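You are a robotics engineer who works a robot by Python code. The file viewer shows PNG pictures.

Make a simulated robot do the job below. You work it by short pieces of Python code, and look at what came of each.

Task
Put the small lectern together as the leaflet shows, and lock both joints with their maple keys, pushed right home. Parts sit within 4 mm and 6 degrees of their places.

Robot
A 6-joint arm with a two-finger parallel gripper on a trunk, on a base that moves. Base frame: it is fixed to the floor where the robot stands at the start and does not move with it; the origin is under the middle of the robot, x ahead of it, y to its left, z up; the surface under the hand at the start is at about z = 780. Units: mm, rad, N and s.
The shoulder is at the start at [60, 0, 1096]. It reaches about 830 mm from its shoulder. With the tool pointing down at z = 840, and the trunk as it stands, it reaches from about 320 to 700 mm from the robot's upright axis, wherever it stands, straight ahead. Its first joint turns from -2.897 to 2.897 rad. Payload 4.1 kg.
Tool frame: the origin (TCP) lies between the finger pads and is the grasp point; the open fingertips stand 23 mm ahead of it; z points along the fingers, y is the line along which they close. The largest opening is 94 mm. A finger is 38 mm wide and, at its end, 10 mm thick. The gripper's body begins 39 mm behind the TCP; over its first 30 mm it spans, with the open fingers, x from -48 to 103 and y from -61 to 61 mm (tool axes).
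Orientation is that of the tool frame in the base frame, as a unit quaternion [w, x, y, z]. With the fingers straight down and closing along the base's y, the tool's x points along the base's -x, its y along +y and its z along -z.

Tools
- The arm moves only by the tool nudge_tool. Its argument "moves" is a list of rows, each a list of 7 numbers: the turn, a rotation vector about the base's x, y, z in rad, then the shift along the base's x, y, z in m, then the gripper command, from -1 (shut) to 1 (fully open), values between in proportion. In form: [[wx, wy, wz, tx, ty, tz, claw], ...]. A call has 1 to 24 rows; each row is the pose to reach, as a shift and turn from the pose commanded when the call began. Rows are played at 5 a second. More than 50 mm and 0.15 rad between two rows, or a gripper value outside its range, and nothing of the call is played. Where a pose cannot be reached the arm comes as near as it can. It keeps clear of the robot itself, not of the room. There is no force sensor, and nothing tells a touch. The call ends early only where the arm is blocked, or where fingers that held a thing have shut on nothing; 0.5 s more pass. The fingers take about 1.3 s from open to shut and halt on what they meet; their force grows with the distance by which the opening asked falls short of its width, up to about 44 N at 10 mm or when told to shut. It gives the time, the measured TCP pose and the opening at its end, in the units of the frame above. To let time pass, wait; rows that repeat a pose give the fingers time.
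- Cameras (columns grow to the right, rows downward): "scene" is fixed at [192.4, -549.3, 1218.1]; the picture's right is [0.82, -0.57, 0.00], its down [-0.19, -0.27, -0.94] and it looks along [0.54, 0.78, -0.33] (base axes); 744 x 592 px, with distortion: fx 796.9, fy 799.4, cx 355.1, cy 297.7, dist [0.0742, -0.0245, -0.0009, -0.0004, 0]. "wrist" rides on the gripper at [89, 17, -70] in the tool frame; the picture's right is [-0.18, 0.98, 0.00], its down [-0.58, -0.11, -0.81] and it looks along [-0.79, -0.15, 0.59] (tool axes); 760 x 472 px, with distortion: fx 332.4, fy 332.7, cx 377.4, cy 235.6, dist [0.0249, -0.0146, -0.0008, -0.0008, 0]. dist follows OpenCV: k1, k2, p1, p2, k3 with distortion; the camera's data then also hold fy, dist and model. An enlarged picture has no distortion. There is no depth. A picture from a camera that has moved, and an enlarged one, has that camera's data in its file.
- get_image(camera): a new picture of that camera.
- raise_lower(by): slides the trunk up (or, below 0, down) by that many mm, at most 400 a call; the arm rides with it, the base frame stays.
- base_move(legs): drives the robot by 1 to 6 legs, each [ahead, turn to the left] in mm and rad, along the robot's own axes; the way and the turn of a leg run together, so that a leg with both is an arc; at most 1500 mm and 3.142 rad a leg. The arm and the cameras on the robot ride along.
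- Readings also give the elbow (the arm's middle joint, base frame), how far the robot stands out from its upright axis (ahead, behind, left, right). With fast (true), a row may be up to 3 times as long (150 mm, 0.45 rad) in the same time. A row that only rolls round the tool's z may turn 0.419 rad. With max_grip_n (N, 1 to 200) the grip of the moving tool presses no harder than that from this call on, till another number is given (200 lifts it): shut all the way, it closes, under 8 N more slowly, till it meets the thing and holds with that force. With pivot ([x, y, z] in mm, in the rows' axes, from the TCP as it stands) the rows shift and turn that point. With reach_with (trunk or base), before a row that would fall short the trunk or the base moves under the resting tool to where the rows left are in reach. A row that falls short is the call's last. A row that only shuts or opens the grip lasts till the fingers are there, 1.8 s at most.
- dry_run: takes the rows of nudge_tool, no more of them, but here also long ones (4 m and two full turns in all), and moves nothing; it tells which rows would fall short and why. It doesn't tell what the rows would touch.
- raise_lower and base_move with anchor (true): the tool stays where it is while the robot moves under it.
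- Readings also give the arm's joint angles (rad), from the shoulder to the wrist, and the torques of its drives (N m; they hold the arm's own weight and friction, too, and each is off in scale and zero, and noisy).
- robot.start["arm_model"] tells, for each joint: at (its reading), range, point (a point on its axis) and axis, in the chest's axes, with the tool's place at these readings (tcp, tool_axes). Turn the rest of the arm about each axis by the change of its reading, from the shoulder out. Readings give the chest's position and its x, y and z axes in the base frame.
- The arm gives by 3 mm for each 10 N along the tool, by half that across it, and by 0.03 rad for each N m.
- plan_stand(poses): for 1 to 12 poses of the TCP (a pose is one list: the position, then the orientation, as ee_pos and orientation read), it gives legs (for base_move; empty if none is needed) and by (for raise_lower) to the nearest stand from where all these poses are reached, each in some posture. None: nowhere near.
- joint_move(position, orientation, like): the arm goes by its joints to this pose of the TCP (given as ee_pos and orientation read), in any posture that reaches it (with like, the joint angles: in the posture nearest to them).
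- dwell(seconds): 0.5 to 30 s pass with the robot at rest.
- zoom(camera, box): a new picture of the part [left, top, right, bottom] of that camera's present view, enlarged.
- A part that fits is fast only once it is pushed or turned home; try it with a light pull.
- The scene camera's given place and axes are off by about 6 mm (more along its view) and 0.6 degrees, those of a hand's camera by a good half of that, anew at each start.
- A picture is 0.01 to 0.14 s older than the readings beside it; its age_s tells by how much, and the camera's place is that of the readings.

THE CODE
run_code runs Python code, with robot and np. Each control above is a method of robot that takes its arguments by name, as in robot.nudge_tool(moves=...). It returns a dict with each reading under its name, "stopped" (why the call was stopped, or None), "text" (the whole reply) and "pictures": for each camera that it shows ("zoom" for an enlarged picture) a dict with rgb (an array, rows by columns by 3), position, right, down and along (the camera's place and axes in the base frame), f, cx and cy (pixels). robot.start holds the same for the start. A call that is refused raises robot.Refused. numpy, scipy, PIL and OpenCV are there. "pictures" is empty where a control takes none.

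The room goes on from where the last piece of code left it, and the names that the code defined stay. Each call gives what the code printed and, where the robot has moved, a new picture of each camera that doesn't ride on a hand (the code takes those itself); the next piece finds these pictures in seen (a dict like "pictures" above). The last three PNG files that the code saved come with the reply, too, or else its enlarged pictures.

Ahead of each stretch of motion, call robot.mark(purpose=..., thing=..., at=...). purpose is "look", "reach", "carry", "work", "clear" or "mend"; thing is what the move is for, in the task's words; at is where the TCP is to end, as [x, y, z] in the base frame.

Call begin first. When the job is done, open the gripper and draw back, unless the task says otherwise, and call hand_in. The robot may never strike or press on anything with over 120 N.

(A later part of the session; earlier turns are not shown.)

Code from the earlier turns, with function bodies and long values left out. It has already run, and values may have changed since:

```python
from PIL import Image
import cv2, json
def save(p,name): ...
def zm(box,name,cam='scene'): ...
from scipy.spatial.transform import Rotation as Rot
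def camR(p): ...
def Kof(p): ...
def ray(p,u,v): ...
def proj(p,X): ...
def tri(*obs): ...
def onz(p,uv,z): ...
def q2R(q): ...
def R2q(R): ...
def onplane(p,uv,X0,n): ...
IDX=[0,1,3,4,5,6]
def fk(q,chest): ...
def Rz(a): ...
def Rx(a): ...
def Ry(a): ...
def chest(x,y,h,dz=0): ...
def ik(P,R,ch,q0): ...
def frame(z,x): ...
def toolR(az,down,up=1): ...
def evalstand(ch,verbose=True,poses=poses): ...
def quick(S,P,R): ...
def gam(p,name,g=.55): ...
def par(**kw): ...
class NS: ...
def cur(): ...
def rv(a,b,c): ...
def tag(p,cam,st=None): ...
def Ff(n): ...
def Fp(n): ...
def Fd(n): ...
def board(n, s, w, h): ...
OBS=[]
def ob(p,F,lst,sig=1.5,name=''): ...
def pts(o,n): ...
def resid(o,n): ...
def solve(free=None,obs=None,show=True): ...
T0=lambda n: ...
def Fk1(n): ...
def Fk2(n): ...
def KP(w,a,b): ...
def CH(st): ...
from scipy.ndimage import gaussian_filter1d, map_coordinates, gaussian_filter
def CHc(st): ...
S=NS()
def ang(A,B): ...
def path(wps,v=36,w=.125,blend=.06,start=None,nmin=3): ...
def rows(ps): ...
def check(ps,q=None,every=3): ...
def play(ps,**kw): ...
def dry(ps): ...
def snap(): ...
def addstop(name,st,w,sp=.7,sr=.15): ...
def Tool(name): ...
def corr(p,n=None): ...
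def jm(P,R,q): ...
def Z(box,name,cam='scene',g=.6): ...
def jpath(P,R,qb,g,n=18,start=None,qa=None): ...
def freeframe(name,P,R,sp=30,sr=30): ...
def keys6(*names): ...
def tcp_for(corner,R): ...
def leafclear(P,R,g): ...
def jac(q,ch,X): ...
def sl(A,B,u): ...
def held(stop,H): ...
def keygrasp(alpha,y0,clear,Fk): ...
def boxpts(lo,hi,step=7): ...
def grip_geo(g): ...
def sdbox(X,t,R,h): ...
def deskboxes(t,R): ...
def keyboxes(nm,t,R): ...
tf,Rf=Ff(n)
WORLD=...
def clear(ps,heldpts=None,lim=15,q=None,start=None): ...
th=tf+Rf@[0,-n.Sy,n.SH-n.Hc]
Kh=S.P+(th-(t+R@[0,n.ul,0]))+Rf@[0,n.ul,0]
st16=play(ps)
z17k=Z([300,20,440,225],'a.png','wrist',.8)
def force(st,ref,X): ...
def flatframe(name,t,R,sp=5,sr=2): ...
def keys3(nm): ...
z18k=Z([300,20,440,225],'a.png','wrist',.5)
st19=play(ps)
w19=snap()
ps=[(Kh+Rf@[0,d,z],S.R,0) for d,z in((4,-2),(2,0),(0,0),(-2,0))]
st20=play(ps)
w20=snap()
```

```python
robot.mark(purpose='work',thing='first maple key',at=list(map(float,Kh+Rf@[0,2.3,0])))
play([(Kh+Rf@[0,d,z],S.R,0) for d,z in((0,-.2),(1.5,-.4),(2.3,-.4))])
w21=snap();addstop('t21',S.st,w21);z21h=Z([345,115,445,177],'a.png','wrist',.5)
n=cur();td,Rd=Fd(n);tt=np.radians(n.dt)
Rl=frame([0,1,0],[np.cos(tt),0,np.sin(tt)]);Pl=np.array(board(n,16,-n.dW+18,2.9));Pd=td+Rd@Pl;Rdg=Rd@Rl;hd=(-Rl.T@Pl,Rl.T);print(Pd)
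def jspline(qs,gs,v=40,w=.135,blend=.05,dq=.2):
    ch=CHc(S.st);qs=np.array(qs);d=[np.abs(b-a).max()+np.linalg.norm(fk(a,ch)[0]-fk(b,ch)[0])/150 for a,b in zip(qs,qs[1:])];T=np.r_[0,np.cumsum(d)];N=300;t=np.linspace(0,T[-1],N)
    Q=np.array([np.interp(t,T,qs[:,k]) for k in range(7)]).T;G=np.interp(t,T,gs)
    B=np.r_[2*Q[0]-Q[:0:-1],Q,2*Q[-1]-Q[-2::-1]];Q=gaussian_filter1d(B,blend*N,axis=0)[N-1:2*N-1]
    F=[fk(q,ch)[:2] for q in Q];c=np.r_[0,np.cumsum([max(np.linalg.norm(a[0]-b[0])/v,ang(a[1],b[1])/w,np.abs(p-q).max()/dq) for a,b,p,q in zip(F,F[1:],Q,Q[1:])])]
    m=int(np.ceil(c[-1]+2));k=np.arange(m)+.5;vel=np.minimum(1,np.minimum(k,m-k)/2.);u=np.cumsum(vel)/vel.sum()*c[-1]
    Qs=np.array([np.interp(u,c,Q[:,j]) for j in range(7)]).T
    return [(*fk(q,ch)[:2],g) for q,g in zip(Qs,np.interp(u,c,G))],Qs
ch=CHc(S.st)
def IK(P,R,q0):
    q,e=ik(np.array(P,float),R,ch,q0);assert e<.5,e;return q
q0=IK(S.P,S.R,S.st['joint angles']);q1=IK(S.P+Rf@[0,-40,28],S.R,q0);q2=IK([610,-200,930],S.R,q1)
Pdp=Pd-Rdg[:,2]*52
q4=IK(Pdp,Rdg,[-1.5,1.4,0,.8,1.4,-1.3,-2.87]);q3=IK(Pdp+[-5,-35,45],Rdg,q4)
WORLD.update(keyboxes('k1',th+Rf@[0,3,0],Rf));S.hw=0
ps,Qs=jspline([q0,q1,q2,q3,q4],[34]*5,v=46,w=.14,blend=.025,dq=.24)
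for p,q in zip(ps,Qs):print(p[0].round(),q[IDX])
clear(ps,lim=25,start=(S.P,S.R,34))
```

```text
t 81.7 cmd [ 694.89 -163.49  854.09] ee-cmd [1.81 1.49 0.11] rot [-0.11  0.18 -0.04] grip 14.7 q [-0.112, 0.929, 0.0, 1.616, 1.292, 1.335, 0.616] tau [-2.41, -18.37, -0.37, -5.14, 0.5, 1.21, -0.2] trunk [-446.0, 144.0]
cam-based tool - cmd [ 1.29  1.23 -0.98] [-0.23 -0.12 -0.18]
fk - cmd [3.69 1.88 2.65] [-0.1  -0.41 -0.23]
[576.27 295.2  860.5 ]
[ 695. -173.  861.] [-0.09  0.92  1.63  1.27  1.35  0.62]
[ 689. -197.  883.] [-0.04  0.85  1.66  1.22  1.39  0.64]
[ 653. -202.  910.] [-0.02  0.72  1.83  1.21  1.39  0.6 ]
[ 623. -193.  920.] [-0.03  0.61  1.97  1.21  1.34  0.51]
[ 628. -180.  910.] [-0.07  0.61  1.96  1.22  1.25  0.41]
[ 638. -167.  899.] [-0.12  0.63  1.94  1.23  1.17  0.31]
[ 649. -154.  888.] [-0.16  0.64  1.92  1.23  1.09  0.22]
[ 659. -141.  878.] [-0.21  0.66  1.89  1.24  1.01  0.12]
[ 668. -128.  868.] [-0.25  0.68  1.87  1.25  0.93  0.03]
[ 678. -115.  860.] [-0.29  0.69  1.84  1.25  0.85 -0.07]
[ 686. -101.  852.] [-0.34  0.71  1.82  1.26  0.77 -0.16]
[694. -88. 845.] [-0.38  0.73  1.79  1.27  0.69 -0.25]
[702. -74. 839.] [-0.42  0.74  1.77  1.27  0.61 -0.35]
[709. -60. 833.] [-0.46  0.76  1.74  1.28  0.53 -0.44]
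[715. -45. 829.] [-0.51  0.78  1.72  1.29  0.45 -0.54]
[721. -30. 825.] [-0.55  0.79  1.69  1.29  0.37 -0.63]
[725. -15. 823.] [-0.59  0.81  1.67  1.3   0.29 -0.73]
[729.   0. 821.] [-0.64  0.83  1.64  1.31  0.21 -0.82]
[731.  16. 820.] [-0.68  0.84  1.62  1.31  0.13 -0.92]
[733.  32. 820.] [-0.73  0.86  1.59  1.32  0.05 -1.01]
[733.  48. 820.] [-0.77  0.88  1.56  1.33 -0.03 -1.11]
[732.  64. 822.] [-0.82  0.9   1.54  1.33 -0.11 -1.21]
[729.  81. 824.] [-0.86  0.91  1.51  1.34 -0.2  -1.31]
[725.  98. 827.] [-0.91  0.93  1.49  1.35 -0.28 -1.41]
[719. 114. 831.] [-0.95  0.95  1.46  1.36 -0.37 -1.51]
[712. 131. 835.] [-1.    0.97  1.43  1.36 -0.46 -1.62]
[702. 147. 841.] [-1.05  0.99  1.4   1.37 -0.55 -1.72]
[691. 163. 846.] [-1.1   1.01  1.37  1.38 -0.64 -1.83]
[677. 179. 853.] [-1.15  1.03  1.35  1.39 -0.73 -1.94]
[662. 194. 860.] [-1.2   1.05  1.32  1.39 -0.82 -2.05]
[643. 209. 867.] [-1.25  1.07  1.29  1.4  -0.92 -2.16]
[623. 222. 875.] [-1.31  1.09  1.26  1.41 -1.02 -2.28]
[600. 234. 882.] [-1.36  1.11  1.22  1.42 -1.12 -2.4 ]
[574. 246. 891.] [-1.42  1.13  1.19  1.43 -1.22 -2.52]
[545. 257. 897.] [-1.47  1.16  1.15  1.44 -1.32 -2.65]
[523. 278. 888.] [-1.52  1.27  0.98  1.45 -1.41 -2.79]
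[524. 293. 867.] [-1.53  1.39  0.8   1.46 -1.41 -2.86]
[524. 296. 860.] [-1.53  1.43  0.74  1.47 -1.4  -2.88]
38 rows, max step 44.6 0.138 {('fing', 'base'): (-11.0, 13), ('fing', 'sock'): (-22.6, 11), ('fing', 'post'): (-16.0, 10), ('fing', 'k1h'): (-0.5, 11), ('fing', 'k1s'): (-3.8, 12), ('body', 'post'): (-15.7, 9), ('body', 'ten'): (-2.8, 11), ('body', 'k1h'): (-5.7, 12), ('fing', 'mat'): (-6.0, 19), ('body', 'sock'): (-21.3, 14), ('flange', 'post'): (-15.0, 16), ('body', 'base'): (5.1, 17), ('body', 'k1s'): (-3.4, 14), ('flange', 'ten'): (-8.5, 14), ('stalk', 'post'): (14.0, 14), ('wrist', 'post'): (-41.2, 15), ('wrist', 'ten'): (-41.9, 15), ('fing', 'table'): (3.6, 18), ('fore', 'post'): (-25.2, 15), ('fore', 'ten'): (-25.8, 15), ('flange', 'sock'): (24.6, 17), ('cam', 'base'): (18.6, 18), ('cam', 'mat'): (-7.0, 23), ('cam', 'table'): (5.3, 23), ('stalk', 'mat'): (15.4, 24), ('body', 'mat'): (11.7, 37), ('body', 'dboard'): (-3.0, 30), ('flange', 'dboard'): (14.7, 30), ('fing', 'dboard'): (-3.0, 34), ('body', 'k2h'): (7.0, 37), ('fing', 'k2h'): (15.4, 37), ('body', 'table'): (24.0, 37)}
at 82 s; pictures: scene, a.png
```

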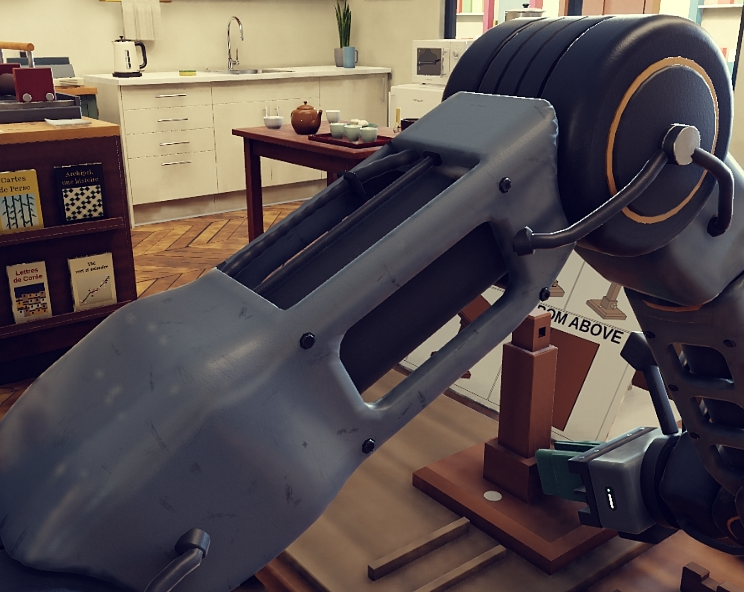

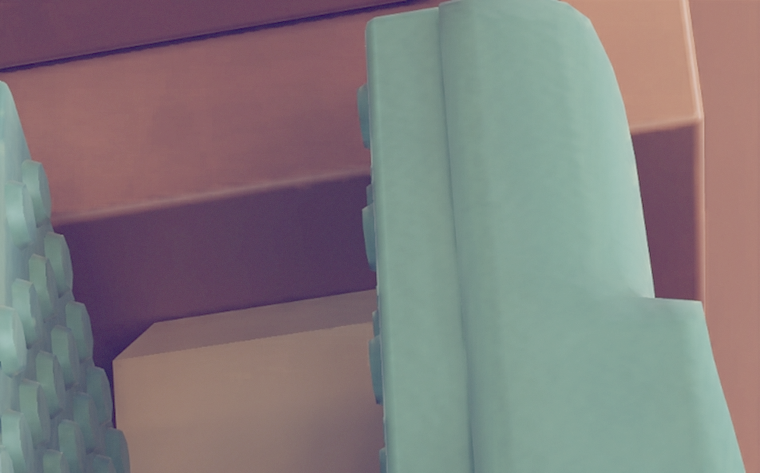

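```python
Pl=np.array(board(n,25,-n.dW+18,2.9));Pd=td+Rd@Pl;hd=(-Rl.T@Pl,Rl.T);Pdp=Pd-Rdg[:,2]*52
q4=IK(Pdp,Rdg,q4);q3=IK(Pdp+[-12,-45,35],Rdg,q4)
q2=IK([600,-185,925],S.R,q1)
qa=np.array([-.4,.25,0,2.3,1.25,.65,-.3]);qb=np.array([-.95,.3,0,2.2,1.3,-.15,-1.25])
ps,Qs=jspline([q0,q1,q2,qa,qb,q3,q4],[34]*7,v=46,w=.142,blend=.03,dq=.24)
for p,q in zip(ps,Qs):print(p[0].round(),q[IDX])
clear(ps,lim=25,start=(S.P,S.R,34));clear([(Pd,Rdg,34)],lim=25,start=ps[-1],q=q4)
print(dry(ps[:24]))
Rdi=Rf@hd[1].T;Pdi=tf+[0,3,n.SH+2*n.pl]-Rdi@hd[0]
print(dry(ps[2:16:3]+ps[16:23]+ps[23::3]+[(Pd,Rdg,34),(Pd+[0,-50,150],Rdg,34),([640,50,1080],sl(Rdg,Rdi,.5),34),(Pdi+[0,0,50],Rdi,34),(Pdi,Rdi,34),(Pdi+[0,-55,0],Rdi,34)]))
```

```text
[ 695. -172.  861.] [-0.09  0.92  1.63  1.27  1.35  0.62]
[ 686. -195.  884.] [-0.04  0.85  1.68  1.23  1.39  0.63]
[ 648. -193.  907.] [-0.03  0.71  1.85  1.23  1.38  0.59]
[ 610. -180.  920.] [-0.06  0.58  2.02  1.24  1.32  0.49]
[ 597. -167.  920.] [-0.1   0.52  2.09  1.24  1.23  0.39]
[ 591. -156.  918.] [-0.14  0.48  2.12  1.25  1.15  0.29]
[ 587. -146.  917.] [-0.18  0.44  2.15  1.25  1.07  0.2 ]
[ 582. -138.  915.] [-0.22  0.41  2.18  1.25  0.99  0.1 ]
[ 578. -131.  914.] [-0.26  0.37  2.21  1.25  0.91  0.01]
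[ 573. -124.  913.] [-0.31  0.34  2.23  1.25  0.84 -0.08]
[ 570. -118.  913.] [-0.35  0.31  2.26  1.25  0.76 -0.17]
[ 568. -111.  912.] [-0.39  0.28  2.27  1.25  0.68 -0.26]
[ 567. -103.  911.] [-0.44  0.27  2.28  1.25  0.6  -0.35]
[568. -94. 909.] [-0.49  0.26  2.28  1.26  0.53 -0.45]
[570. -83. 908.] [-0.54  0.26  2.27  1.26  0.45 -0.54]
[571. -72. 906.] [-0.59  0.27  2.27  1.27  0.38 -0.63]
[573. -60. 906.] [-0.64  0.27  2.26  1.27  0.3  -0.72]
[574. -48. 906.] [-0.69  0.28  2.25  1.28  0.22 -0.81]
[574. -36. 908.] [-0.75  0.28  2.24  1.28  0.15 -0.9 ]
[573. -24. 910.] [-0.8   0.29  2.23  1.29  0.07 -0.99]
[572. -11. 912.] [-0.85  0.29  2.21  1.29 -0.01 -1.08]
[573.   3. 915.] [-0.9   0.31  2.2   1.3  -0.09 -1.17]
[576.  18. 918.] [-0.95  0.33  2.16  1.3  -0.17 -1.27]
[582.  35. 919.] [-1.    0.38  2.11  1.31 -0.26 -1.37]
[591.  54. 920.] [-1.04  0.43  2.05  1.32 -0.35 -1.47]
[598.  74. 920.] [-1.08  0.49  1.98  1.33 -0.44 -1.57]
[603.  95. 920.] [-1.12  0.55  1.91  1.34 -0.53 -1.68]
[605. 115. 919.] [-1.17  0.61  1.84  1.35 -0.63 -1.78]
[604. 135. 918.] [-1.21  0.67  1.77  1.36 -0.73 -1.89]
[600. 155. 917.] [-1.25  0.74  1.7   1.37 -0.82 -2.  ]
[593. 174. 915.] [-1.3   0.8   1.62  1.38 -0.92 -2.11]
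[582. 192. 913.] [-1.35  0.87  1.55  1.39 -1.03 -2.23]
[568. 208. 910.] [-1.39  0.93  1.47  1.4  -1.13 -2.34]
[551. 223. 907.] [-1.44  1.    1.39  1.42 -1.24 -2.46]
[531. 239. 901.] [-1.49  1.09  1.29  1.43 -1.34 -2.59]
[519. 265. 884.] [-1.52  1.23  1.08  1.44 -1.41 -2.74]
[523. 283. 869.] [-1.52  1.34  0.9   1.45 -1.41 -2.81]
[524. 288. 864.] [-1.52  1.38  0.84  1.46 -1.41 -2.83]
38 rows, max step 44.3 0.139 {('fing', 'base'): (18.2, 0), ('fing', 'sock'): (6.6, 0), ('fing', 'post'): (10.4, 0), ('fing', 'k1h'): (6.8, 1), ('fing', 'k1s'): (17.8, 0), ('fing', 'dboard'): (-2.2, 34), ('body', 'mat'): (14.7, 37), ('body', 'k2h'): (15.8, 37), ('fing', 'k2h'): (23.0, 37)}
1 rows, max step 52.0 0.0 {('fing', 'dboard'): (13.9, 0), ('body', 'mat'): (14.7, 0), ('body', 'k2h'): (14.9, 0), ('body', 'dboard'): (21.0, 0), ('flange', 'k2h'): (17.3, 0)}
every row is in reach
would fall short: row 14 (row 14: joint 4 at its end (1 is at the shoulder); short by 57.0 mm and 5.376 rad; another posture of the arm reaches the last pose; with reach_with the robot looks for a place from which the rows are in reach)
at 82 s; pictures: scene
```

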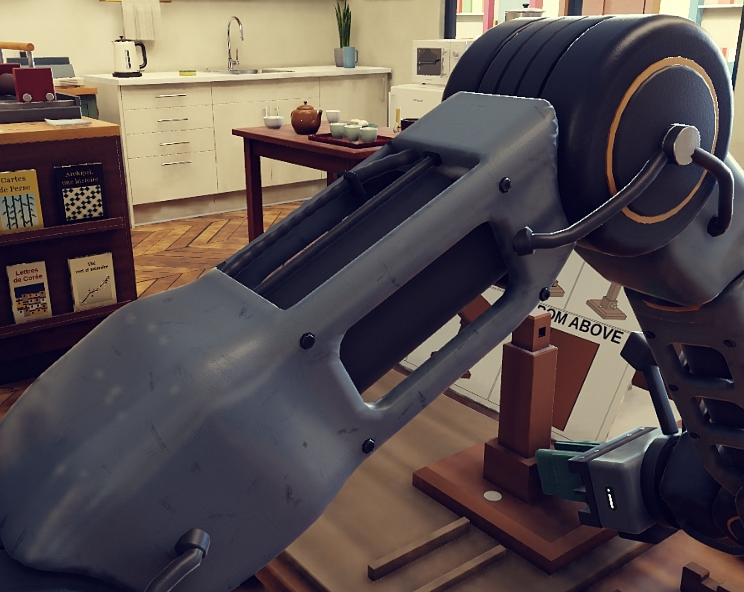

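```python
Ps=S.P+Rf@[0,.6,0]
ret=path([(Ps+Rf@[0,-38,30],S.R,34),([555,-150,965],S.R,34)],start=(Ps,S.R,34),v=32,blend=.06)
qa=clear(ret,lim=25,start=(Ps,S.R,34));print(qa)
Pv=np.array([480,225,960.]);qv=IK(Pv,Rdg,q4);print(qv)
jp=[(*fk(qa+(qv-qa)*u,ch)[:2],34) for u in np.linspace(0,1,16)[1:]];print([tuple(p[0].round().astype(int).tolist()) for p in jp]);clear(jp,lim=70,start=ret[-1],q=qa)
app=path([(Pdp+[-14,-3,10],Rdg,34),(Pdp,Rdg,34)],start=(Pv,Rdg,34),v=24);clear(app,lim=25,start=(Pv,Rdg,34),q=qv)
```

```text
9 rows, max step 31.3 0.0 {('fing', 'base'): (17.1, 0), ('fing', 'sock'): (4.5, 0), ('fing', 'post'): (8.4, 0), ('fing', 'k1h'): (7.5, 1), ('fing', 'k1s'): (16.4, 0)}
[-0.12  0.36  0.    2.24  1.31  1.32  0.57]
[-1.58  0.92  0.    1.44  1.47 -1.46 -2.69]
[(576, -126, 939), (595, -102, 916), (613, -78, 897), (630, -53, 881), (643, -27, 871), (654, 1, 865), (660, 29, 863), (661, 58, 866), (655, 88, 873), (644, 117, 883), (625, 145, 896), (600, 170, 911), (567, 193, 927), (527, 211, 944), (480, 225, 960)]
15 rows, max step 51.2 0.32 {('fing', 'post'): (28.6, 3), ('body', 'post'): (7.9, 3), ('body', 'ten'): (17.1, 4), ('fing', 'ten'): (40.9, 3), ('fing', 'sock'): (31.6, 4), ('fing', 'base'): (18.5, 5), ('fing', 'rails'): (56.4, 3), ('flange', 'post'): (22.7, 4), ('flange', 'ten'): (27.9, 4), ('fing', 'mat'): (35.0, 6), ('fing', 'k1s'): (48.0, 4), ('body', 'sock'): (29.7, 5), ('wrist', 'post'): (40.2, 4), ('wrist', 'ten'): (30.3, 4), ('body', 'base'): (50.7, 6), ('fing', 'table'): (47.3, 6), ('body', 'k1h'): (63.8, 4), ('fore', 'post'): (56.2, 4), ('fore', 'ten'): (46.4, 4), ('body', 'k1s'): (50.3, 5), ('cam', 'mat'): (41.2, 8), ('cam', 'table'): (53.5, 8), ('stalk', 'mat'): (63.7, 8), ('body', 'dboard'): (39.1, 11), ('fing', 'dboard'): (31.4, 13)}
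8 rows, max step 21.1 0.0 {('fing', 'dboard'): (17.7, 7), ('body', 'mat'): (14.7, 7), ('body', 'k2h'): (15.8, 7), ('fing', 'k2h'): (23.0, 7)}
at 82 s; pictures: none, as the robot has not moved
```

```python
ret=path([(Ps+Rf@[0,-38,30],S.R,34),([600,-165,945],S.R,34),([490,-50,1000],S.R,34)],start=(Ps,S.R,34),v=36,blend=.05)
qa=clear(ret,lim=25,start=(Ps,S.R,34));print(qa,dry(ret))
Pv=np.array([470,205,1000.]);qv=IK(Pv,Rdg,q4);print(qv)
jp=[(*fk(qa+(qv-qa)*u,ch)[:2],34) for u in np.linspace(0,1,16)[1:]];print([tuple(p[0].round().astype(int).tolist()) for p in jp]);clear(jp,lim=90,start=ret[-1],q=qa)
app=path([(Pdp+[-14,-3,10],Rdg,34),(Pdp,Rdg,34)],start=(Pv,Rdg,34),v=28,blend=.04);clear(app,lim=25,start=(Pv,Rdg,34),q=qv)
```

```text
12 rows, max step 33.6 0.0 {('fing', 'base'): (17.3, 0), ('fing', 'sock'): (4.7, 0), ('fing', 'post'): (8.6, 0), ('fing', 'k1h'): (7.0, 1), ('fing', 'k1s'): (16.6, 0)}
[-0.45  0.13  0.    2.42  1.56  1.15  0.64] every row is in reach
[-1.59  0.78  0.    1.56  1.48 -1.47 -2.71]
[(506, -33, 977), (522, -16, 957), (537, 0, 940), (551, 17, 927), (564, 34, 917), (574, 51, 912), (581, 69, 910), (586, 88, 913), (585, 107, 919), (580, 126, 928), (570, 145, 939), (554, 163, 953), (532, 180, 969), (504, 194, 984), (470, 205, 1000)]
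15 rows, max step 38.9 0.318 {('fing', 'mat'): (81.3, 6), ('cam', 'mat'): (83.4, 8), ('fing', 'dboard'): (68.6, 11), ('body', 'dboard'): (87.8, 11)}
9 rows, max step 24.6 0.0 {('fing', 'dboard'): (17.7, 8), ('body', 'mat'): (14.7, 8), ('body', 'k2h'): (15.8, 8), ('fing', 'k2h'): (23.0, 8)}
at 82 s; pictures: scene
```

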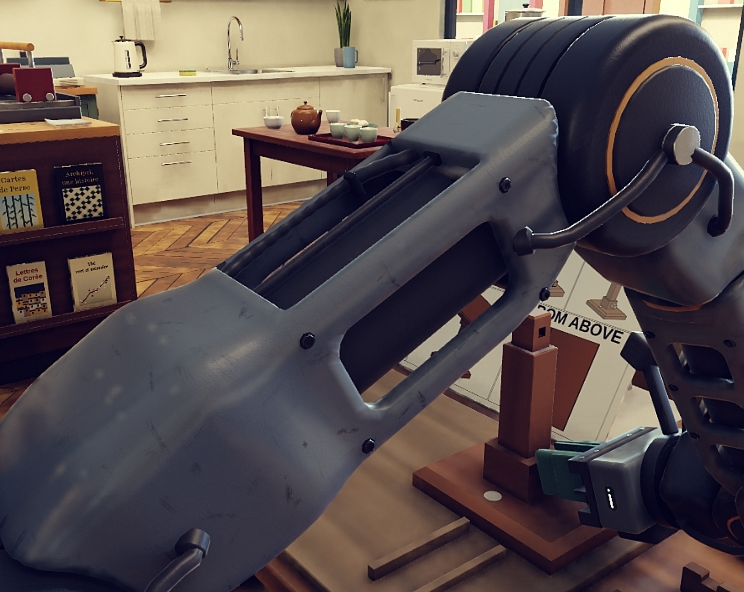

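```python
for Pa_,Ra_,Pv in [([520,-70,1000],toolR(70,28),[478,245,935]),([520,-70,1020],toolR(75,22),[475,255,925]),([510,-60,1010],toolR(60,30),[470,250,930])]:
    ret=path([(Ps+Rf@[0,-38,30],S.R,34),([600,-165,945],sl(S.R,Ra_,.35),34),(Pa_,Ra_,34)],start=(Ps,S.R,34),v=36,blend=.05)
    qa=clear(ret,lim=25,start=(Ps,S.R,34));print(qa,dry(ret));Pv=np.array(Pv,float);qv=IK(Pv,Rdg,q4)
    jp=[(*fk(qa+(qv-qa)*u,ch)[:2],34) for u in np.linspace(0,1,16)[1:]];print(min(p[0][2] for p in jp)-Pv[2]);clear(jp,lim=70,start=ret[-1],q=qa);print()
```

```text
11 rows, max step 33.7 0.066 {('fing', 'base'): (17.3, 0), ('fing', 'sock'): (4.7, 0), ('fing', 'post'): (8.7, 0), ('fing', 'k1h'): (7.2, 1), ('fing', 'k1s'): (16.6, 0)}
[-0.48 -0.01  0.    2.5   1.76  0.8   0.76] every row is in reach
-19.37307171671057
15 rows, max step 39.4 0.323 {('cam', 'mat'): (69.0, 9), ('fing', 'dboard'): (19.0, 12), ('body', 'dboard'): (45.0, 11)}

11 rows, max step 34.8 0.047 {('fing', 'base'): (17.4, 0), ('fing', 'sock'): (4.8, 0), ('fing', 'post'): (8.8, 0), ('fing', 'k1h'): (7.1, 1), ('fing', 'k1s'): (16.7, 0)}
[-0.43  0.    0.    2.47  1.72  0.96  0.74] every row is in reach
-14.62952453088542
15 rows, max step 41.6 0.324 {('cam', 'mat'): (63.7, 9), ('fing', 'dboard'): (6.1, 12), ('body', 'dboard'): (32.7, 11)}

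11 rows, max step 35.6 0.089 {('fing', 'base'): (17.4, 0), ('fing', 'sock'): (4.9, 0), ('fing', 'post'): (8.8, 0), ('fing', 'k1h'): (7.1, 1), ('fing', 'k1s'): (16.8, 0)}
[-0.61 -0.12  0.    2.55  1.96  0.57  0.79] every row is in reach
-0.3946243308814701
15 rows, max step 36.1 0.327 {('fing', 'dboard'): (22.8, 12), ('body', 'dboard'): (59.6, 11)}
at 82 s; pictures: scene
```

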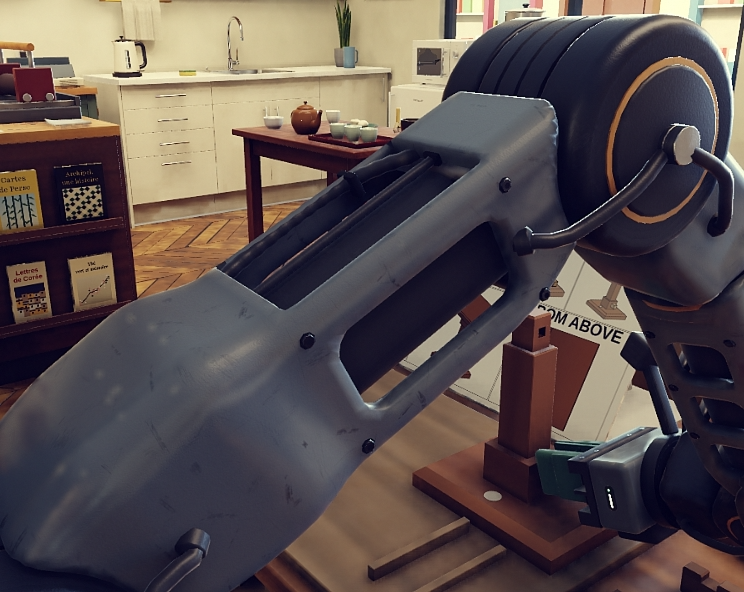

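```python
Ra_=toolR(65,30);Pv=np.array([462,232,945.])
ret=path([(Ps+Rf@[0,-38,30],S.R,34),([600,-165,945],sl(S.R,Ra_,.35),34),([520,-55,1005],Ra_,34)],start=(Ps,S.R,34),v=36,blend=.05)
qa=clear(ret,lim=25,start=(Ps,S.R,34));qv=IK(Pv,Rdg,q4)
jp=[(*fk(qa+(qv-qa)*u,ch)[:2],34) for u in np.linspace(0,1,16)[1:]];print(min(p[0][2] for p in jp)-Pv[2]);clear(jp,lim=70,start=ret[-1],q=qa)
assert dry(ret).startswith('every')
robot.mark(purpose='clear',thing='first maple key',at=list(map(float,ret[-1][0])))
play([(Ps,S.R,0),(Ps,S.R,34)]+ret)
w22=snap();addstop('t22',S.st,w22);z22p=Z([410,300,670,508],'c.png');z22s=Z([505,425,645,537],'b.png');z22t=Z([480,295,590,383],None)
robot.mark(purpose='reach',thing='lectern desk top',at=list(map(float,Pd)))
st23=jm(Pv,Rdg,qv);w23=snap();addstop('t23',S.st,w23);save(w23,'a.png')
```

```text
11 rows, max step 35.2 0.077 {('fing', 'base'): (17.4, 0), ('fing', 'sock'): (4.9, 0), ('fing', 'post'): (8.8, 0), ('fing', 'k1h'): (7.1, 1), ('fing', 'k1s'): (16.7, 0)}
-17.60153418289201
15 rows, max step 36.5 0.323 {('fing', 'dboard'): (39.2, 12)}
t 85.2 cmd [ 520.  -55. 1005.] ee-cmd [ 0.5 -0.7 -0.7] rot [-0.15  0.33 -0.01] grip 34.1 q [-0.578, -0.042, 0.0, 2.494, 1.866, 0.649, 0.787] tau [-1.87, -7.52, -0.38, -6.6, 0.42, 0.78, -0.18] trunk [-446.0, 144.0]
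cam-based tool - cmd [-0.4   0.31 -1.17] [-0.2   0.08 -0.04]
fk - cmd [ 1.11  1.22 -1.34] [-0.05 -0.25 -0.1 ]
None t 89.3 ee-cmd [-0.1 -0.5  1.1] [-0.06  0.03  0.16] 34.1 [-1.609, 0.969, 0.0, 1.407, 1.485, -1.492, -2.681] [-1.85, -18.89, -0.45, -6.69, -0.8, -0.9, -0.22] [-446.0, 144.0]
cam-based tool - cmd [ 1.23  0.76 -0.79] [-0.13  0.06  0.08]
fk - cmd [1.26 0.26 0.14] [-0.09 -0.74  0.16]
at 89 s; pictures: scene, c.png, b.png, a.png
```

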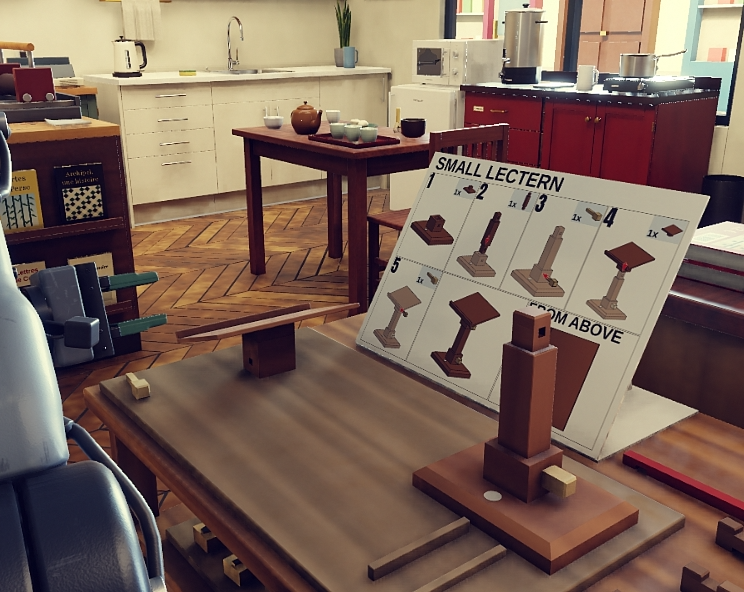

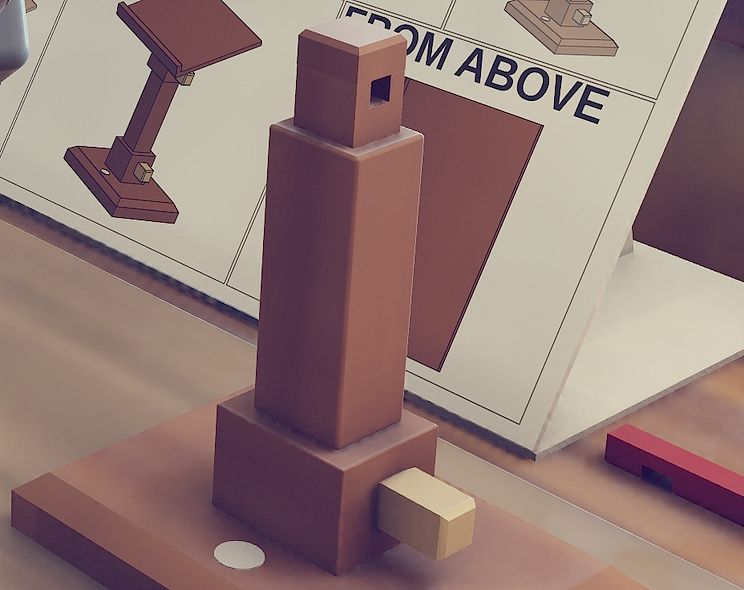

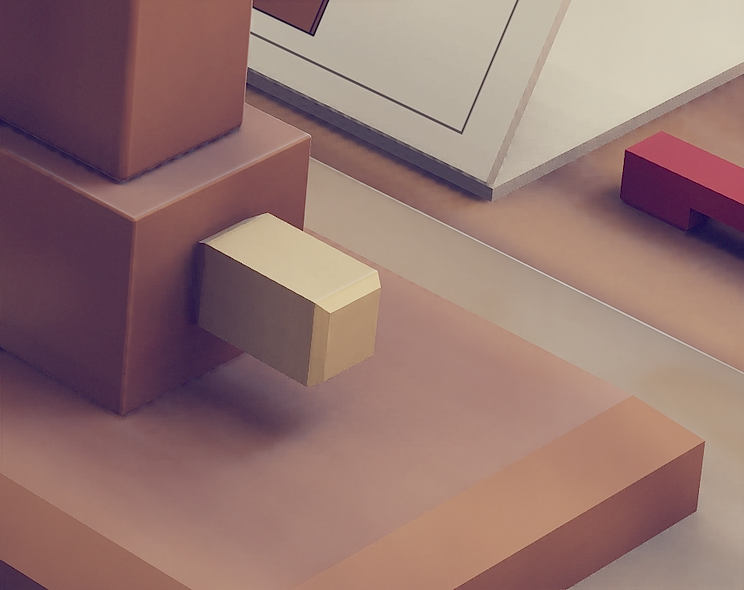

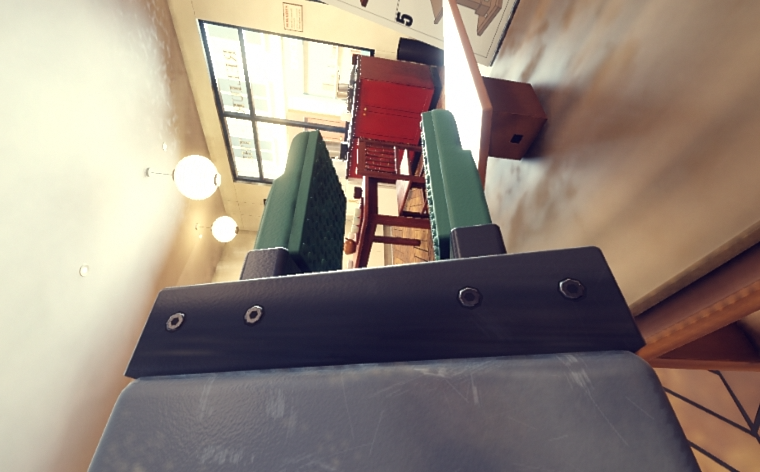

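```python
z23w=Z([410,0,600,200],'a.png','wrist',.5);z23t=Z([480,295,590,383],'b.png');z23f=Z([400,410,660,592],'c.png')
```

```text
at 89 s; pictures: a.png, b.png, c.png
```

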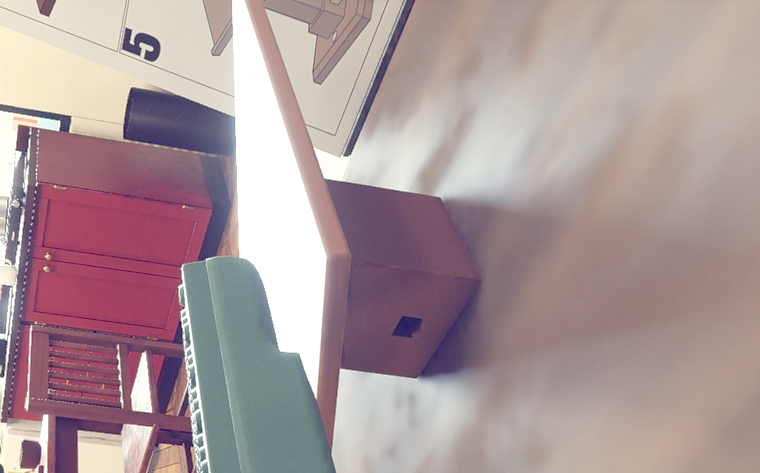

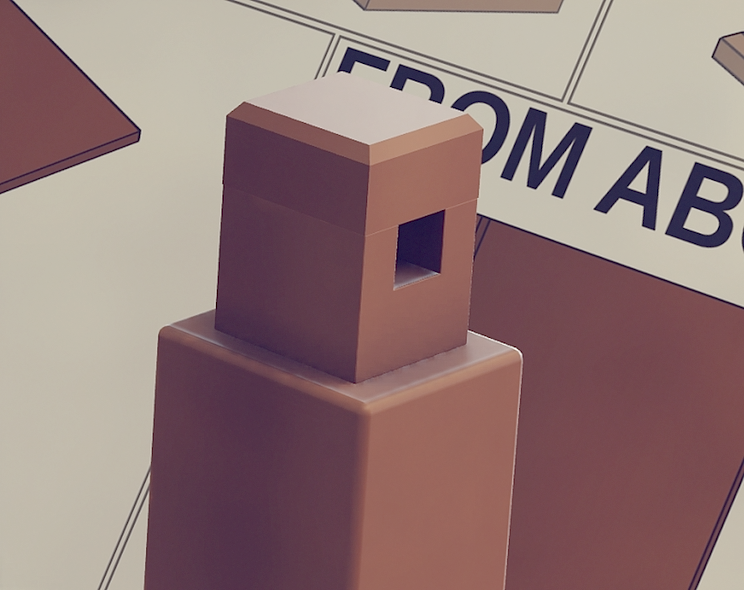

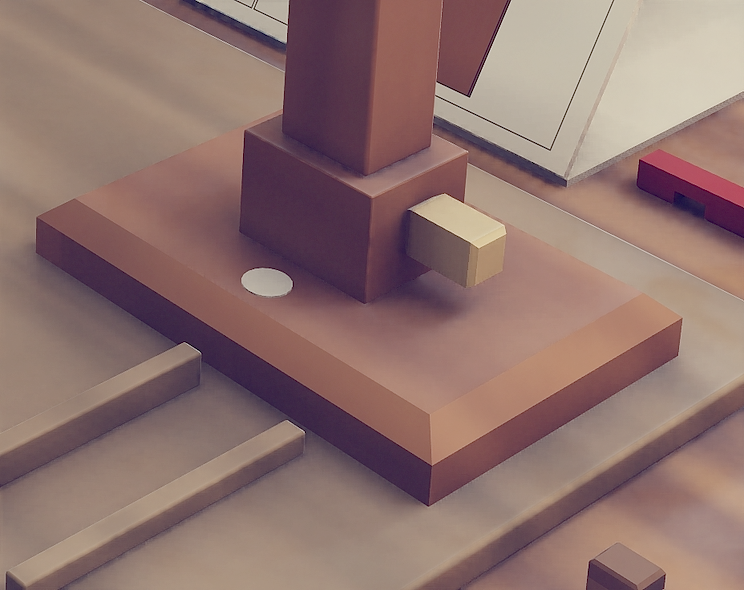

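```python
n=cur();tf0,Rf0=Ff(n);Ff23=flatframe('f23',tf0,Rf0);k0=len(OBS)
ob(z23f,Ff23,[('(-Bx,-By,0)',(429,506)),('(-Bx,-By,B1)',(432,465)),('(-Bx+Bc,-By+Bc,B2)',(431,413)),('(-Bx,By,0)',(36,253)),('(-Bx,By,B1)',(36,217)),('(-Bx+Bc,By-Bc,B2)',(75,198)),('(Bx,-By,0)',(678,354)),('(Bx,-By,B1)',(682,319)),('(Bx-Bc,-By+Bc,B2)',(643,293)),('(-Sx,-Sy,SH)',(372,197)),('(-Sx,Sy,SH)',(244,130)),('(Sx,-Sy,SH)',(468,152))],1.2,'f23')
ob(z22s,Ff23,[('(-Sx,-Sy,SH)',(134,219)),('(Sx,-Sy,SH)',(311,136)),('(-Sx,-Sy,B2)',(122,417)),('(Bx,-By,B1)',(705,441)),('(Bx,-By,0)',(697,510)),('(Bx-Bc,-By+Bc,B2)',(633,395))],1.2,'f22')
PM=np.array([[0,1,0],[0,0,-1],[-1,0,0]]).T
par(p23_x=(0,.3),p23_y=(0,.3),p23_z=(0,.3),p23_a=(0,.15),p23_b=(0,.15),p23_c=(0,1))
def Fp23(n):
    t,R=Ff23(n);R2=R@rv(n.p23_a,n.p23_b,n.p23_c);return t+R@[n.p23_x,n.p23_y,n.SH+n.p23_z]+R2@[0,0,n.pl],R2@PM
TOP=['(-tx+ti,-pl-tl,tz-ti)','(tx-ti,-pl-tl,tz-ti)','(-tx+ti,-pl-tl,-tz+ti)','(-tx,-pl-tl+tc,tz)','(tx,-pl-tl+tc,tz)','(-tx,-pl-tl+tc,-tz)','(-tx,-pl-ph-phl,phw)','(-tx,-pl-ph-phl,-phw)','(-tx,-pl-ph+phl,-phw)','(-tx,-pl-ph+phl,phw)','(-tx,-pl,tz)','(tx,-pl,tz)','(-tx,-pl,-tz)']
ob(z23t,Fp23,list(zip(TOP,[(370,145),(244,101),(468,113),(369,166),(227,116),(484,128),(398,224),(445,209),(441,274),(394,290),(356,383),(215,327),(467,343)])),1.2,'p23')
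ob(z22s,Fp23,[('(-pb,pl,pc)',(122,183)),('(-pb,pl,-pc)',(243,127))],2,'p22')
Fk23=freeframe('k23',th+[0,3.5,0],Rf0,.5,1);par(k23_y=(0,3))
ob(z22s,Fk23,[(KP('rear',-1,1),(329,313)),(KP('rear',1,1),(381,288)),(KP('rear',1,-1),(374,354)),(KP('r',-1,1),(314,304)),(KP('r',1,1),(378,271)),(KP('r',-1,-1),(308,386)),(KP('f',-1,1),(205,245)),(KP('f',1,1),(269,213)),(KP('f',-1,-1),(199,323))],1.2,'k22')
ob(z23w,Fd,[('(Sx,Sy,0)',(440,198)),('(Sx,-Sy,0)',(481,280)),('(-Sx,-Sy,0)',(418,378)),('(0,-Sy,dHc)',(407,327)),('B(dhi,-dW,0)',(352,255)),('B(dhi,-dW,dth)',(331,254))],1.5,'d23')
solve(keys3('f23')+keys6('p23','k23','t23')+['dx','dy','da','dW','dt','dh','dhi','dth'],OBS[k0:]+[o for o in OBS[:k0] if o['F'] is Fd])
n=cur();tf,Rf=Ff23(n);print('key1 rel',Rf.T@(Fk23(n)[0]-tf)-[0,-n.Sy,n.SH-n.Hc]);print(Tool('t23')(n)[0]-S.P)
WORLD.update(base=(tf+[0,0,11],Rf,[60,85,11]),sock=(tf+[0,0,30],Rf,[n.Sx,n.Sy,30]),post=(tf+[0,0,109.5],Rf,[16,17.7,50]),ten=(tf+[0,0,175.5],Rf,[11,12,16]));WORLD.update(deskboxes(*Fd(n)))
td,Rd=Fd(n);tt=np.radians(n.dt)
Rl=frame([0,1,0],[np.cos(tt),0,np.sin(tt)]);Pl=np.array(board(n,25,-n.dW+18,n.dth/2));Pd=td+Rd@Pl;Rdg=Rd@Rl;hd=(-Rl.T@Pl,Rl.T);Pdp=Pd-Rdg[:,2]*52
app=path([(Pdp+[-22,-3,8],Rdg,34),(Pdp,Rdg,34),(Pd,Rdg,30)],v=22,blend=.04);clear(app,lim=25);print(dry(app))
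robot.mark(purpose='reach',thing='lectern desk top',at=list(map(float,Pd)))
st24=play(app);w24=snap();addstop('t24',S.st,w24);z24w=Z([290,0,590,240],'a.png','wrist',.5);z24s=Z([90,270,300,420],'b.png')
```

```text
f23_x=-0.04(0.1), f23_y=3.46(0.1), f23_c=0.02(0.1), p23_x=0.14(0.3), p23_y=-0.13(0.2), p23_z=0.66(0.2), p23_a=-0.03(0.1), p23_b=0.04(0.1), p23_c=-0.15(0.3), k23_x=0.05(0.4), k23_y=-1.20(0.3), k23_z=-0.11(0.3), k23_a=0.76(0.4), k23_b=-0.81(0.5), k23_c=-0.72(0.4), t23_x=-0.30(0.6), t23_y=0.19(0.5), t23_z=-0.06(0.5), t23_a=0.01(0.1), t23_b=0.05(0.1), t23_c=0.02(0.1), dx=658.37(0.1), dy=307.38(0.2), da=-91.28(0.2), dW=99.84(0.2), dt=19.81(0.2), dh=60.88(0.3), dhi=71.77(0.5), dth=5.20(0.3)
f23 0.6/1.5 | f22 0.8/1.5 | p23 1.1/2.4 | p22 1.9/3.1 | k22 1.0/2.3 | d23 1.1/2.5 | ds 0.6/1.5 | db 0.8/1.3 | dw 1.8/4.2
key1 rel [ 0.04 -1.17 -0.11]
[0.26 0.32 0.1 ]
10 rows, max step 21.8 0.0 {('body', 'mat'): (14.6, 7), ('body', 'k2h'): (15.1, 9), ('fing', 'dboard'): (11.6, 9), ('fing', 'k2h'): (23.4, 6), ('flange', 'k2h'): (17.4, 9), ('body', 'dboard'): (21.0, 9)}
every row is in reach
t 91.7 cmd [576.05 286.57 863.48] ee-cmd [-1.25 -0.87  1.02] rot [ 0.18 -0.1  -0.27] grip 30.9 q [-1.44, 1.45, 0.0, 0.698, 1.414, -1.337, -2.889] tau [-1.89, -22.39, -0.44, -7.24, -0.97, -0.52, -0.23] trunk [-446.0, 144.0]
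cam-based tool - cmd [-1.85 -1.06 -1.23] [-0.07  0.17 -0.11]
fk - cmd [0.46 0.26 1.63] [ 0.14 -0.65 -0.17]
at 92 s; pictures: scene, a.png, b.png
```

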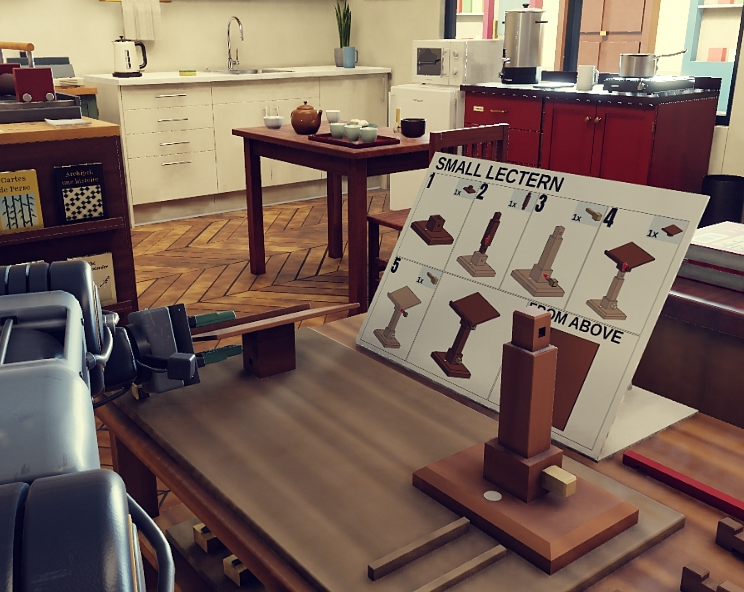

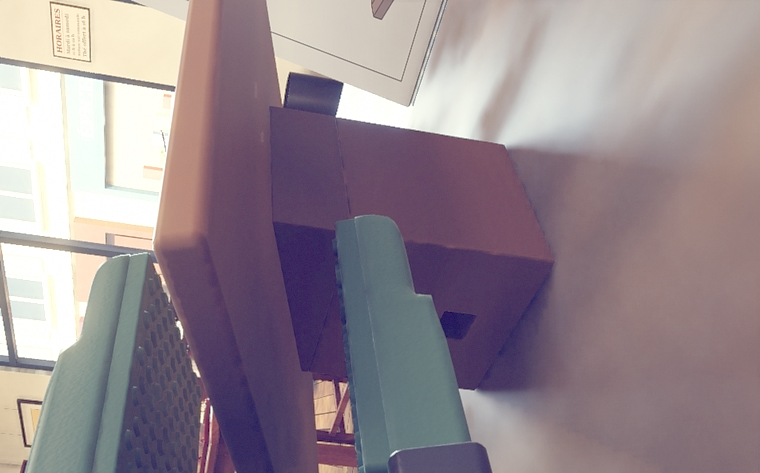

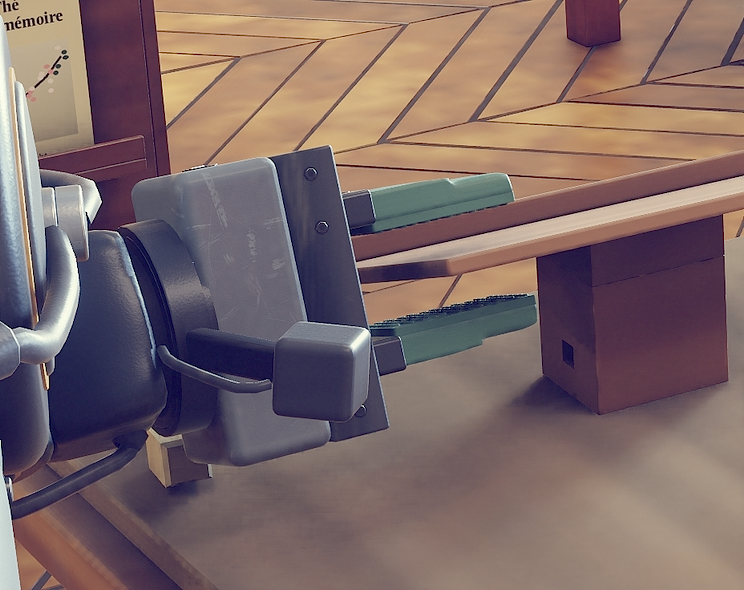

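```python
k0=len(OBS)
ob(z24w,Fd,[('(Sx,Sy,0)',(503,144)),('(Sx,-Sy,0)',(555,262)),('(-Sx,-Sy,0)',(476,390)),('(Sx,Sy,dseam)',(335,117)),('(Hx,-Sy,dHc-Hz)',(477,314)),('(-Hx,-Sy,dHc-Hz)',(461,340)),('B(dhi,-dW,0)',(204,245)),('B(dhi,-dW,dth)',(154,250)),('B(Sx/np.cos(np.radians(dt)),Sy,0)',(269,107)),('B(Sx/np.cos(np.radians(dt)),-Sy,0)',(273,222))],1.5,'d24')
ob(z24s,Tool('t24'),[('(scx,-scy1,scz)',(311,174)),('(scx,-scy2,scz)',(323,227)),('(scx,scy1,scz)',(362,410))],1.2,'g24')
solve(keys6('t24','t23')+['dx','dy','da','dW','dt','dh','dhi','dth','dseam','dHc'],[o for o in OBS if o['F'] is Fd]+OBS[-1:])
n=cur();P,R=Tool('t24')(n);td,Rd=Fd(n);e=R.T@(td+Rd@board(n,25,-n.dW+18,n.dth/2)-P);print(e,np.degrees(Rot.from_matrix(R.T@Rd@frame([0,1,0],[np.cos(np.radians(n.dt)),0,np.sin(np.radians(n.dt))])).as_rotvec()))
hd=(R.T@(td-P)-[0,e[1],0],R.T@Rd)
Pc=S.P+R[:,1]*e[1]
st25=play([(Pc,S.R,0)]);w25=snap();addstop('t25',S.st,w25);z25w=Z([290,0,590,240],'a.png','wrist',.5)
DESKPTS=np.vstack([t+boxpts(-np.array(h),np.array(h),8)@R_.T for t,R_,h in deskboxes(np.zeros(3),np.eye(3)).values()])
for k in('dsock','dboard','dledge'):WORLD.pop(k)
tp,Rp=Fp23(n);tdi=tp+Rp@[0,-n.pl,0];Rdf=Rp@PM.T;Rdi=Rdf@hd[1].T;Pdi=tdi-Rdi@hd[0];S.hw=6
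ps=path([(S.P+[0,-12,60],S.R,0),([610,20,1060],sl(S.R,Rdi,.5),0),(Pdi+[-8,10,62],Rdi,0),(Pdi+[0,0,42],Rdi,0)],v=34,w=.105,blend=.03)
check(ps,every=2);clear(ps,hd[0]+DESKPTS@hd[1].T,lim=30);print(dry(ps[:24]))
```

```text
t24_x=-0.16(0.3), t24_y=0.10(0.4), t24_z=0.09(0.2), t24_a=0.10(0.1), t24_b=-0.00(0.1), t24_c=0.23(0.1), t23_x=-0.44(0.6), t23_y=0.38(0.5), t23_z=-0.14(0.4), t23_a=-0.01(0.1), t23_b=0.03(0.1), t23_c=-0.02(0.1), dx=658.33(0.2), dy=307.21(0.3), da=-91.32(0.1), dW=99.87(0.2), dt=19.86(0.1), dh=60.67(0.2), dhi=71.40(0.4), dth=5.44(0.2), dseam=49.85(0.2), dHc=15.98(0.2)
ds 0.6/1.6 | db 0.9/1.6 | dw 1.6/3.8 | d23 1.3/3.5 | d24 1.0/2.4 | g24 0.7/0.9
[-0.82 -0.22  1.6 ] [-0.01  0.06 -0.22]
t 92.7 cmd [576.05 286.64 863.69] ee-cmd [-1.35 -0.84  0.91] rot [-0.    0.1  -0.14] grip 5.7 q [-1.44, 1.449, 0.0, 0.7, 1.415, -1.335, -2.892] tau [-1.92, -23.95, -0.46, -7.89, -1.21, -0.69, -0.22] trunk [-446.0, 144.0]
cam-based tool - cmd [-1.77 -0.68 -0.12] [-0.19  0.33 -0.12]
fk - cmd [0.34 0.25 0.97] [-0.08 -0.51 -0.1 ]
0 [576. 285. 872.] [-1.44  1.41  0.75  1.42 -1.33 -2.88] 
2 [577. 266. 924.] [-1.42  1.18  1.05  1.37 -1.3  -2.81] 
4 [585. 210. 958.] [-1.35  0.88  1.54  1.12 -1.19 -2.56] 
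6 [592. 151. 990.] [-1.24  0.64  1.89  0.79 -1.1  -2.34] 
8 [ 600.   93. 1021.] [-1.07  0.43  2.13  0.39 -1.02 -2.12] 
10 [ 609.   34. 1052.] [-0.84  0.27  2.27 -0.1  -0.95 -1.85] 
12 [ 630.  -19. 1065.] [-0.57  0.24  2.25 -0.66 -1.02 -1.52] 
14 [ 656.  -71. 1072.] [-0.34  0.31  2.11 -1.11 -1.2  -1.28] 
16 [ 683. -122. 1078.] [-0.18  0.44  1.89 -1.43 -1.42 -1.1 ] 
18 [ 709. -172. 1081.] [-0.07  0.6   1.61 -1.63 -1.65 -0.98] 
20 [ 721. -191. 1066.] [-0.04  0.69  1.51 -1.67 -1.71 -0.97] 
21 rows, max step 33.6 0.104 {('body', 'mat'): (19.0, 0), ('body', 'k2h'): (17.2, 0), ('flange', 'k2h'): (21.5, 0), ('held', 'mat'): (4.0, 0), ('held', 'table'): (16.3, 0), ('held', 'ten'): (10.3, 20)}
every row is in reach
at 93 s; pictures: scene, a.png
```

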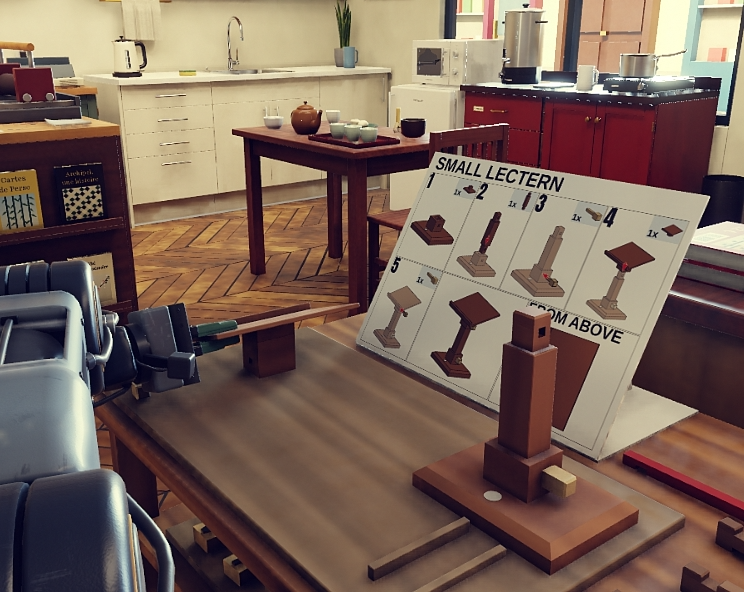

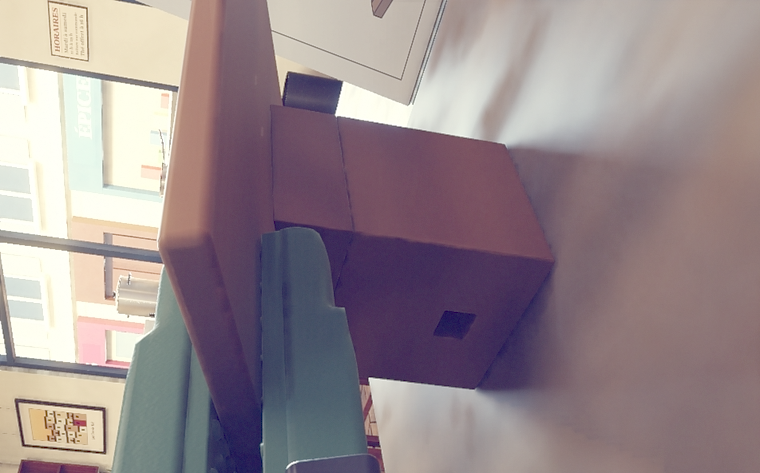

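```python
ps=path([(S.P+[0,-12,60],S.R,0),([610,20,1060],sl(S.R,Rdi,.5),0),(Pdi+[-8,10,64],Rdi,0),(Pdi+[0,0,43],Rdi,0)],v=29,w=.092,blend=.03);print(len(ps));assert len(ps)<=24
robot.mark(purpose='carry',thing='lectern desk top',at=list(map(float,Pdi)))
st26=play(ps);w26=snap();addstop('t26',S.st,w26);z26w=Z([360,0,660,240],'a.png','wrist',.5);z26s=Z([450,220,630,363],'b.png');save(w26,'c.png')
```

```text
24
t 98.0 cmd [ 720.68 -190.9  1066.53] ee-cmd [-0.28 -0.7  -0.03] rot [-0.37 -0.28 -0.07] grip 5.7 q [-0.037, 0.682, 0.0, 1.511, -1.676, -1.705, -0.979] tau [-1.84, -19.25, -0.45, -7.23, 1.54, -0.91, -0.2] trunk [-446.0, 144.0]
cam-based tool - cmd [ 0.46 -0.75 -1.44] [-0.47 -0.51 -0.07]
fk - cmd [ 0.3  -0.4   3.06] [-0.32 -0.99 -0.14]
at 98 s; pictures: scene, a.png, b.png, c.png
```

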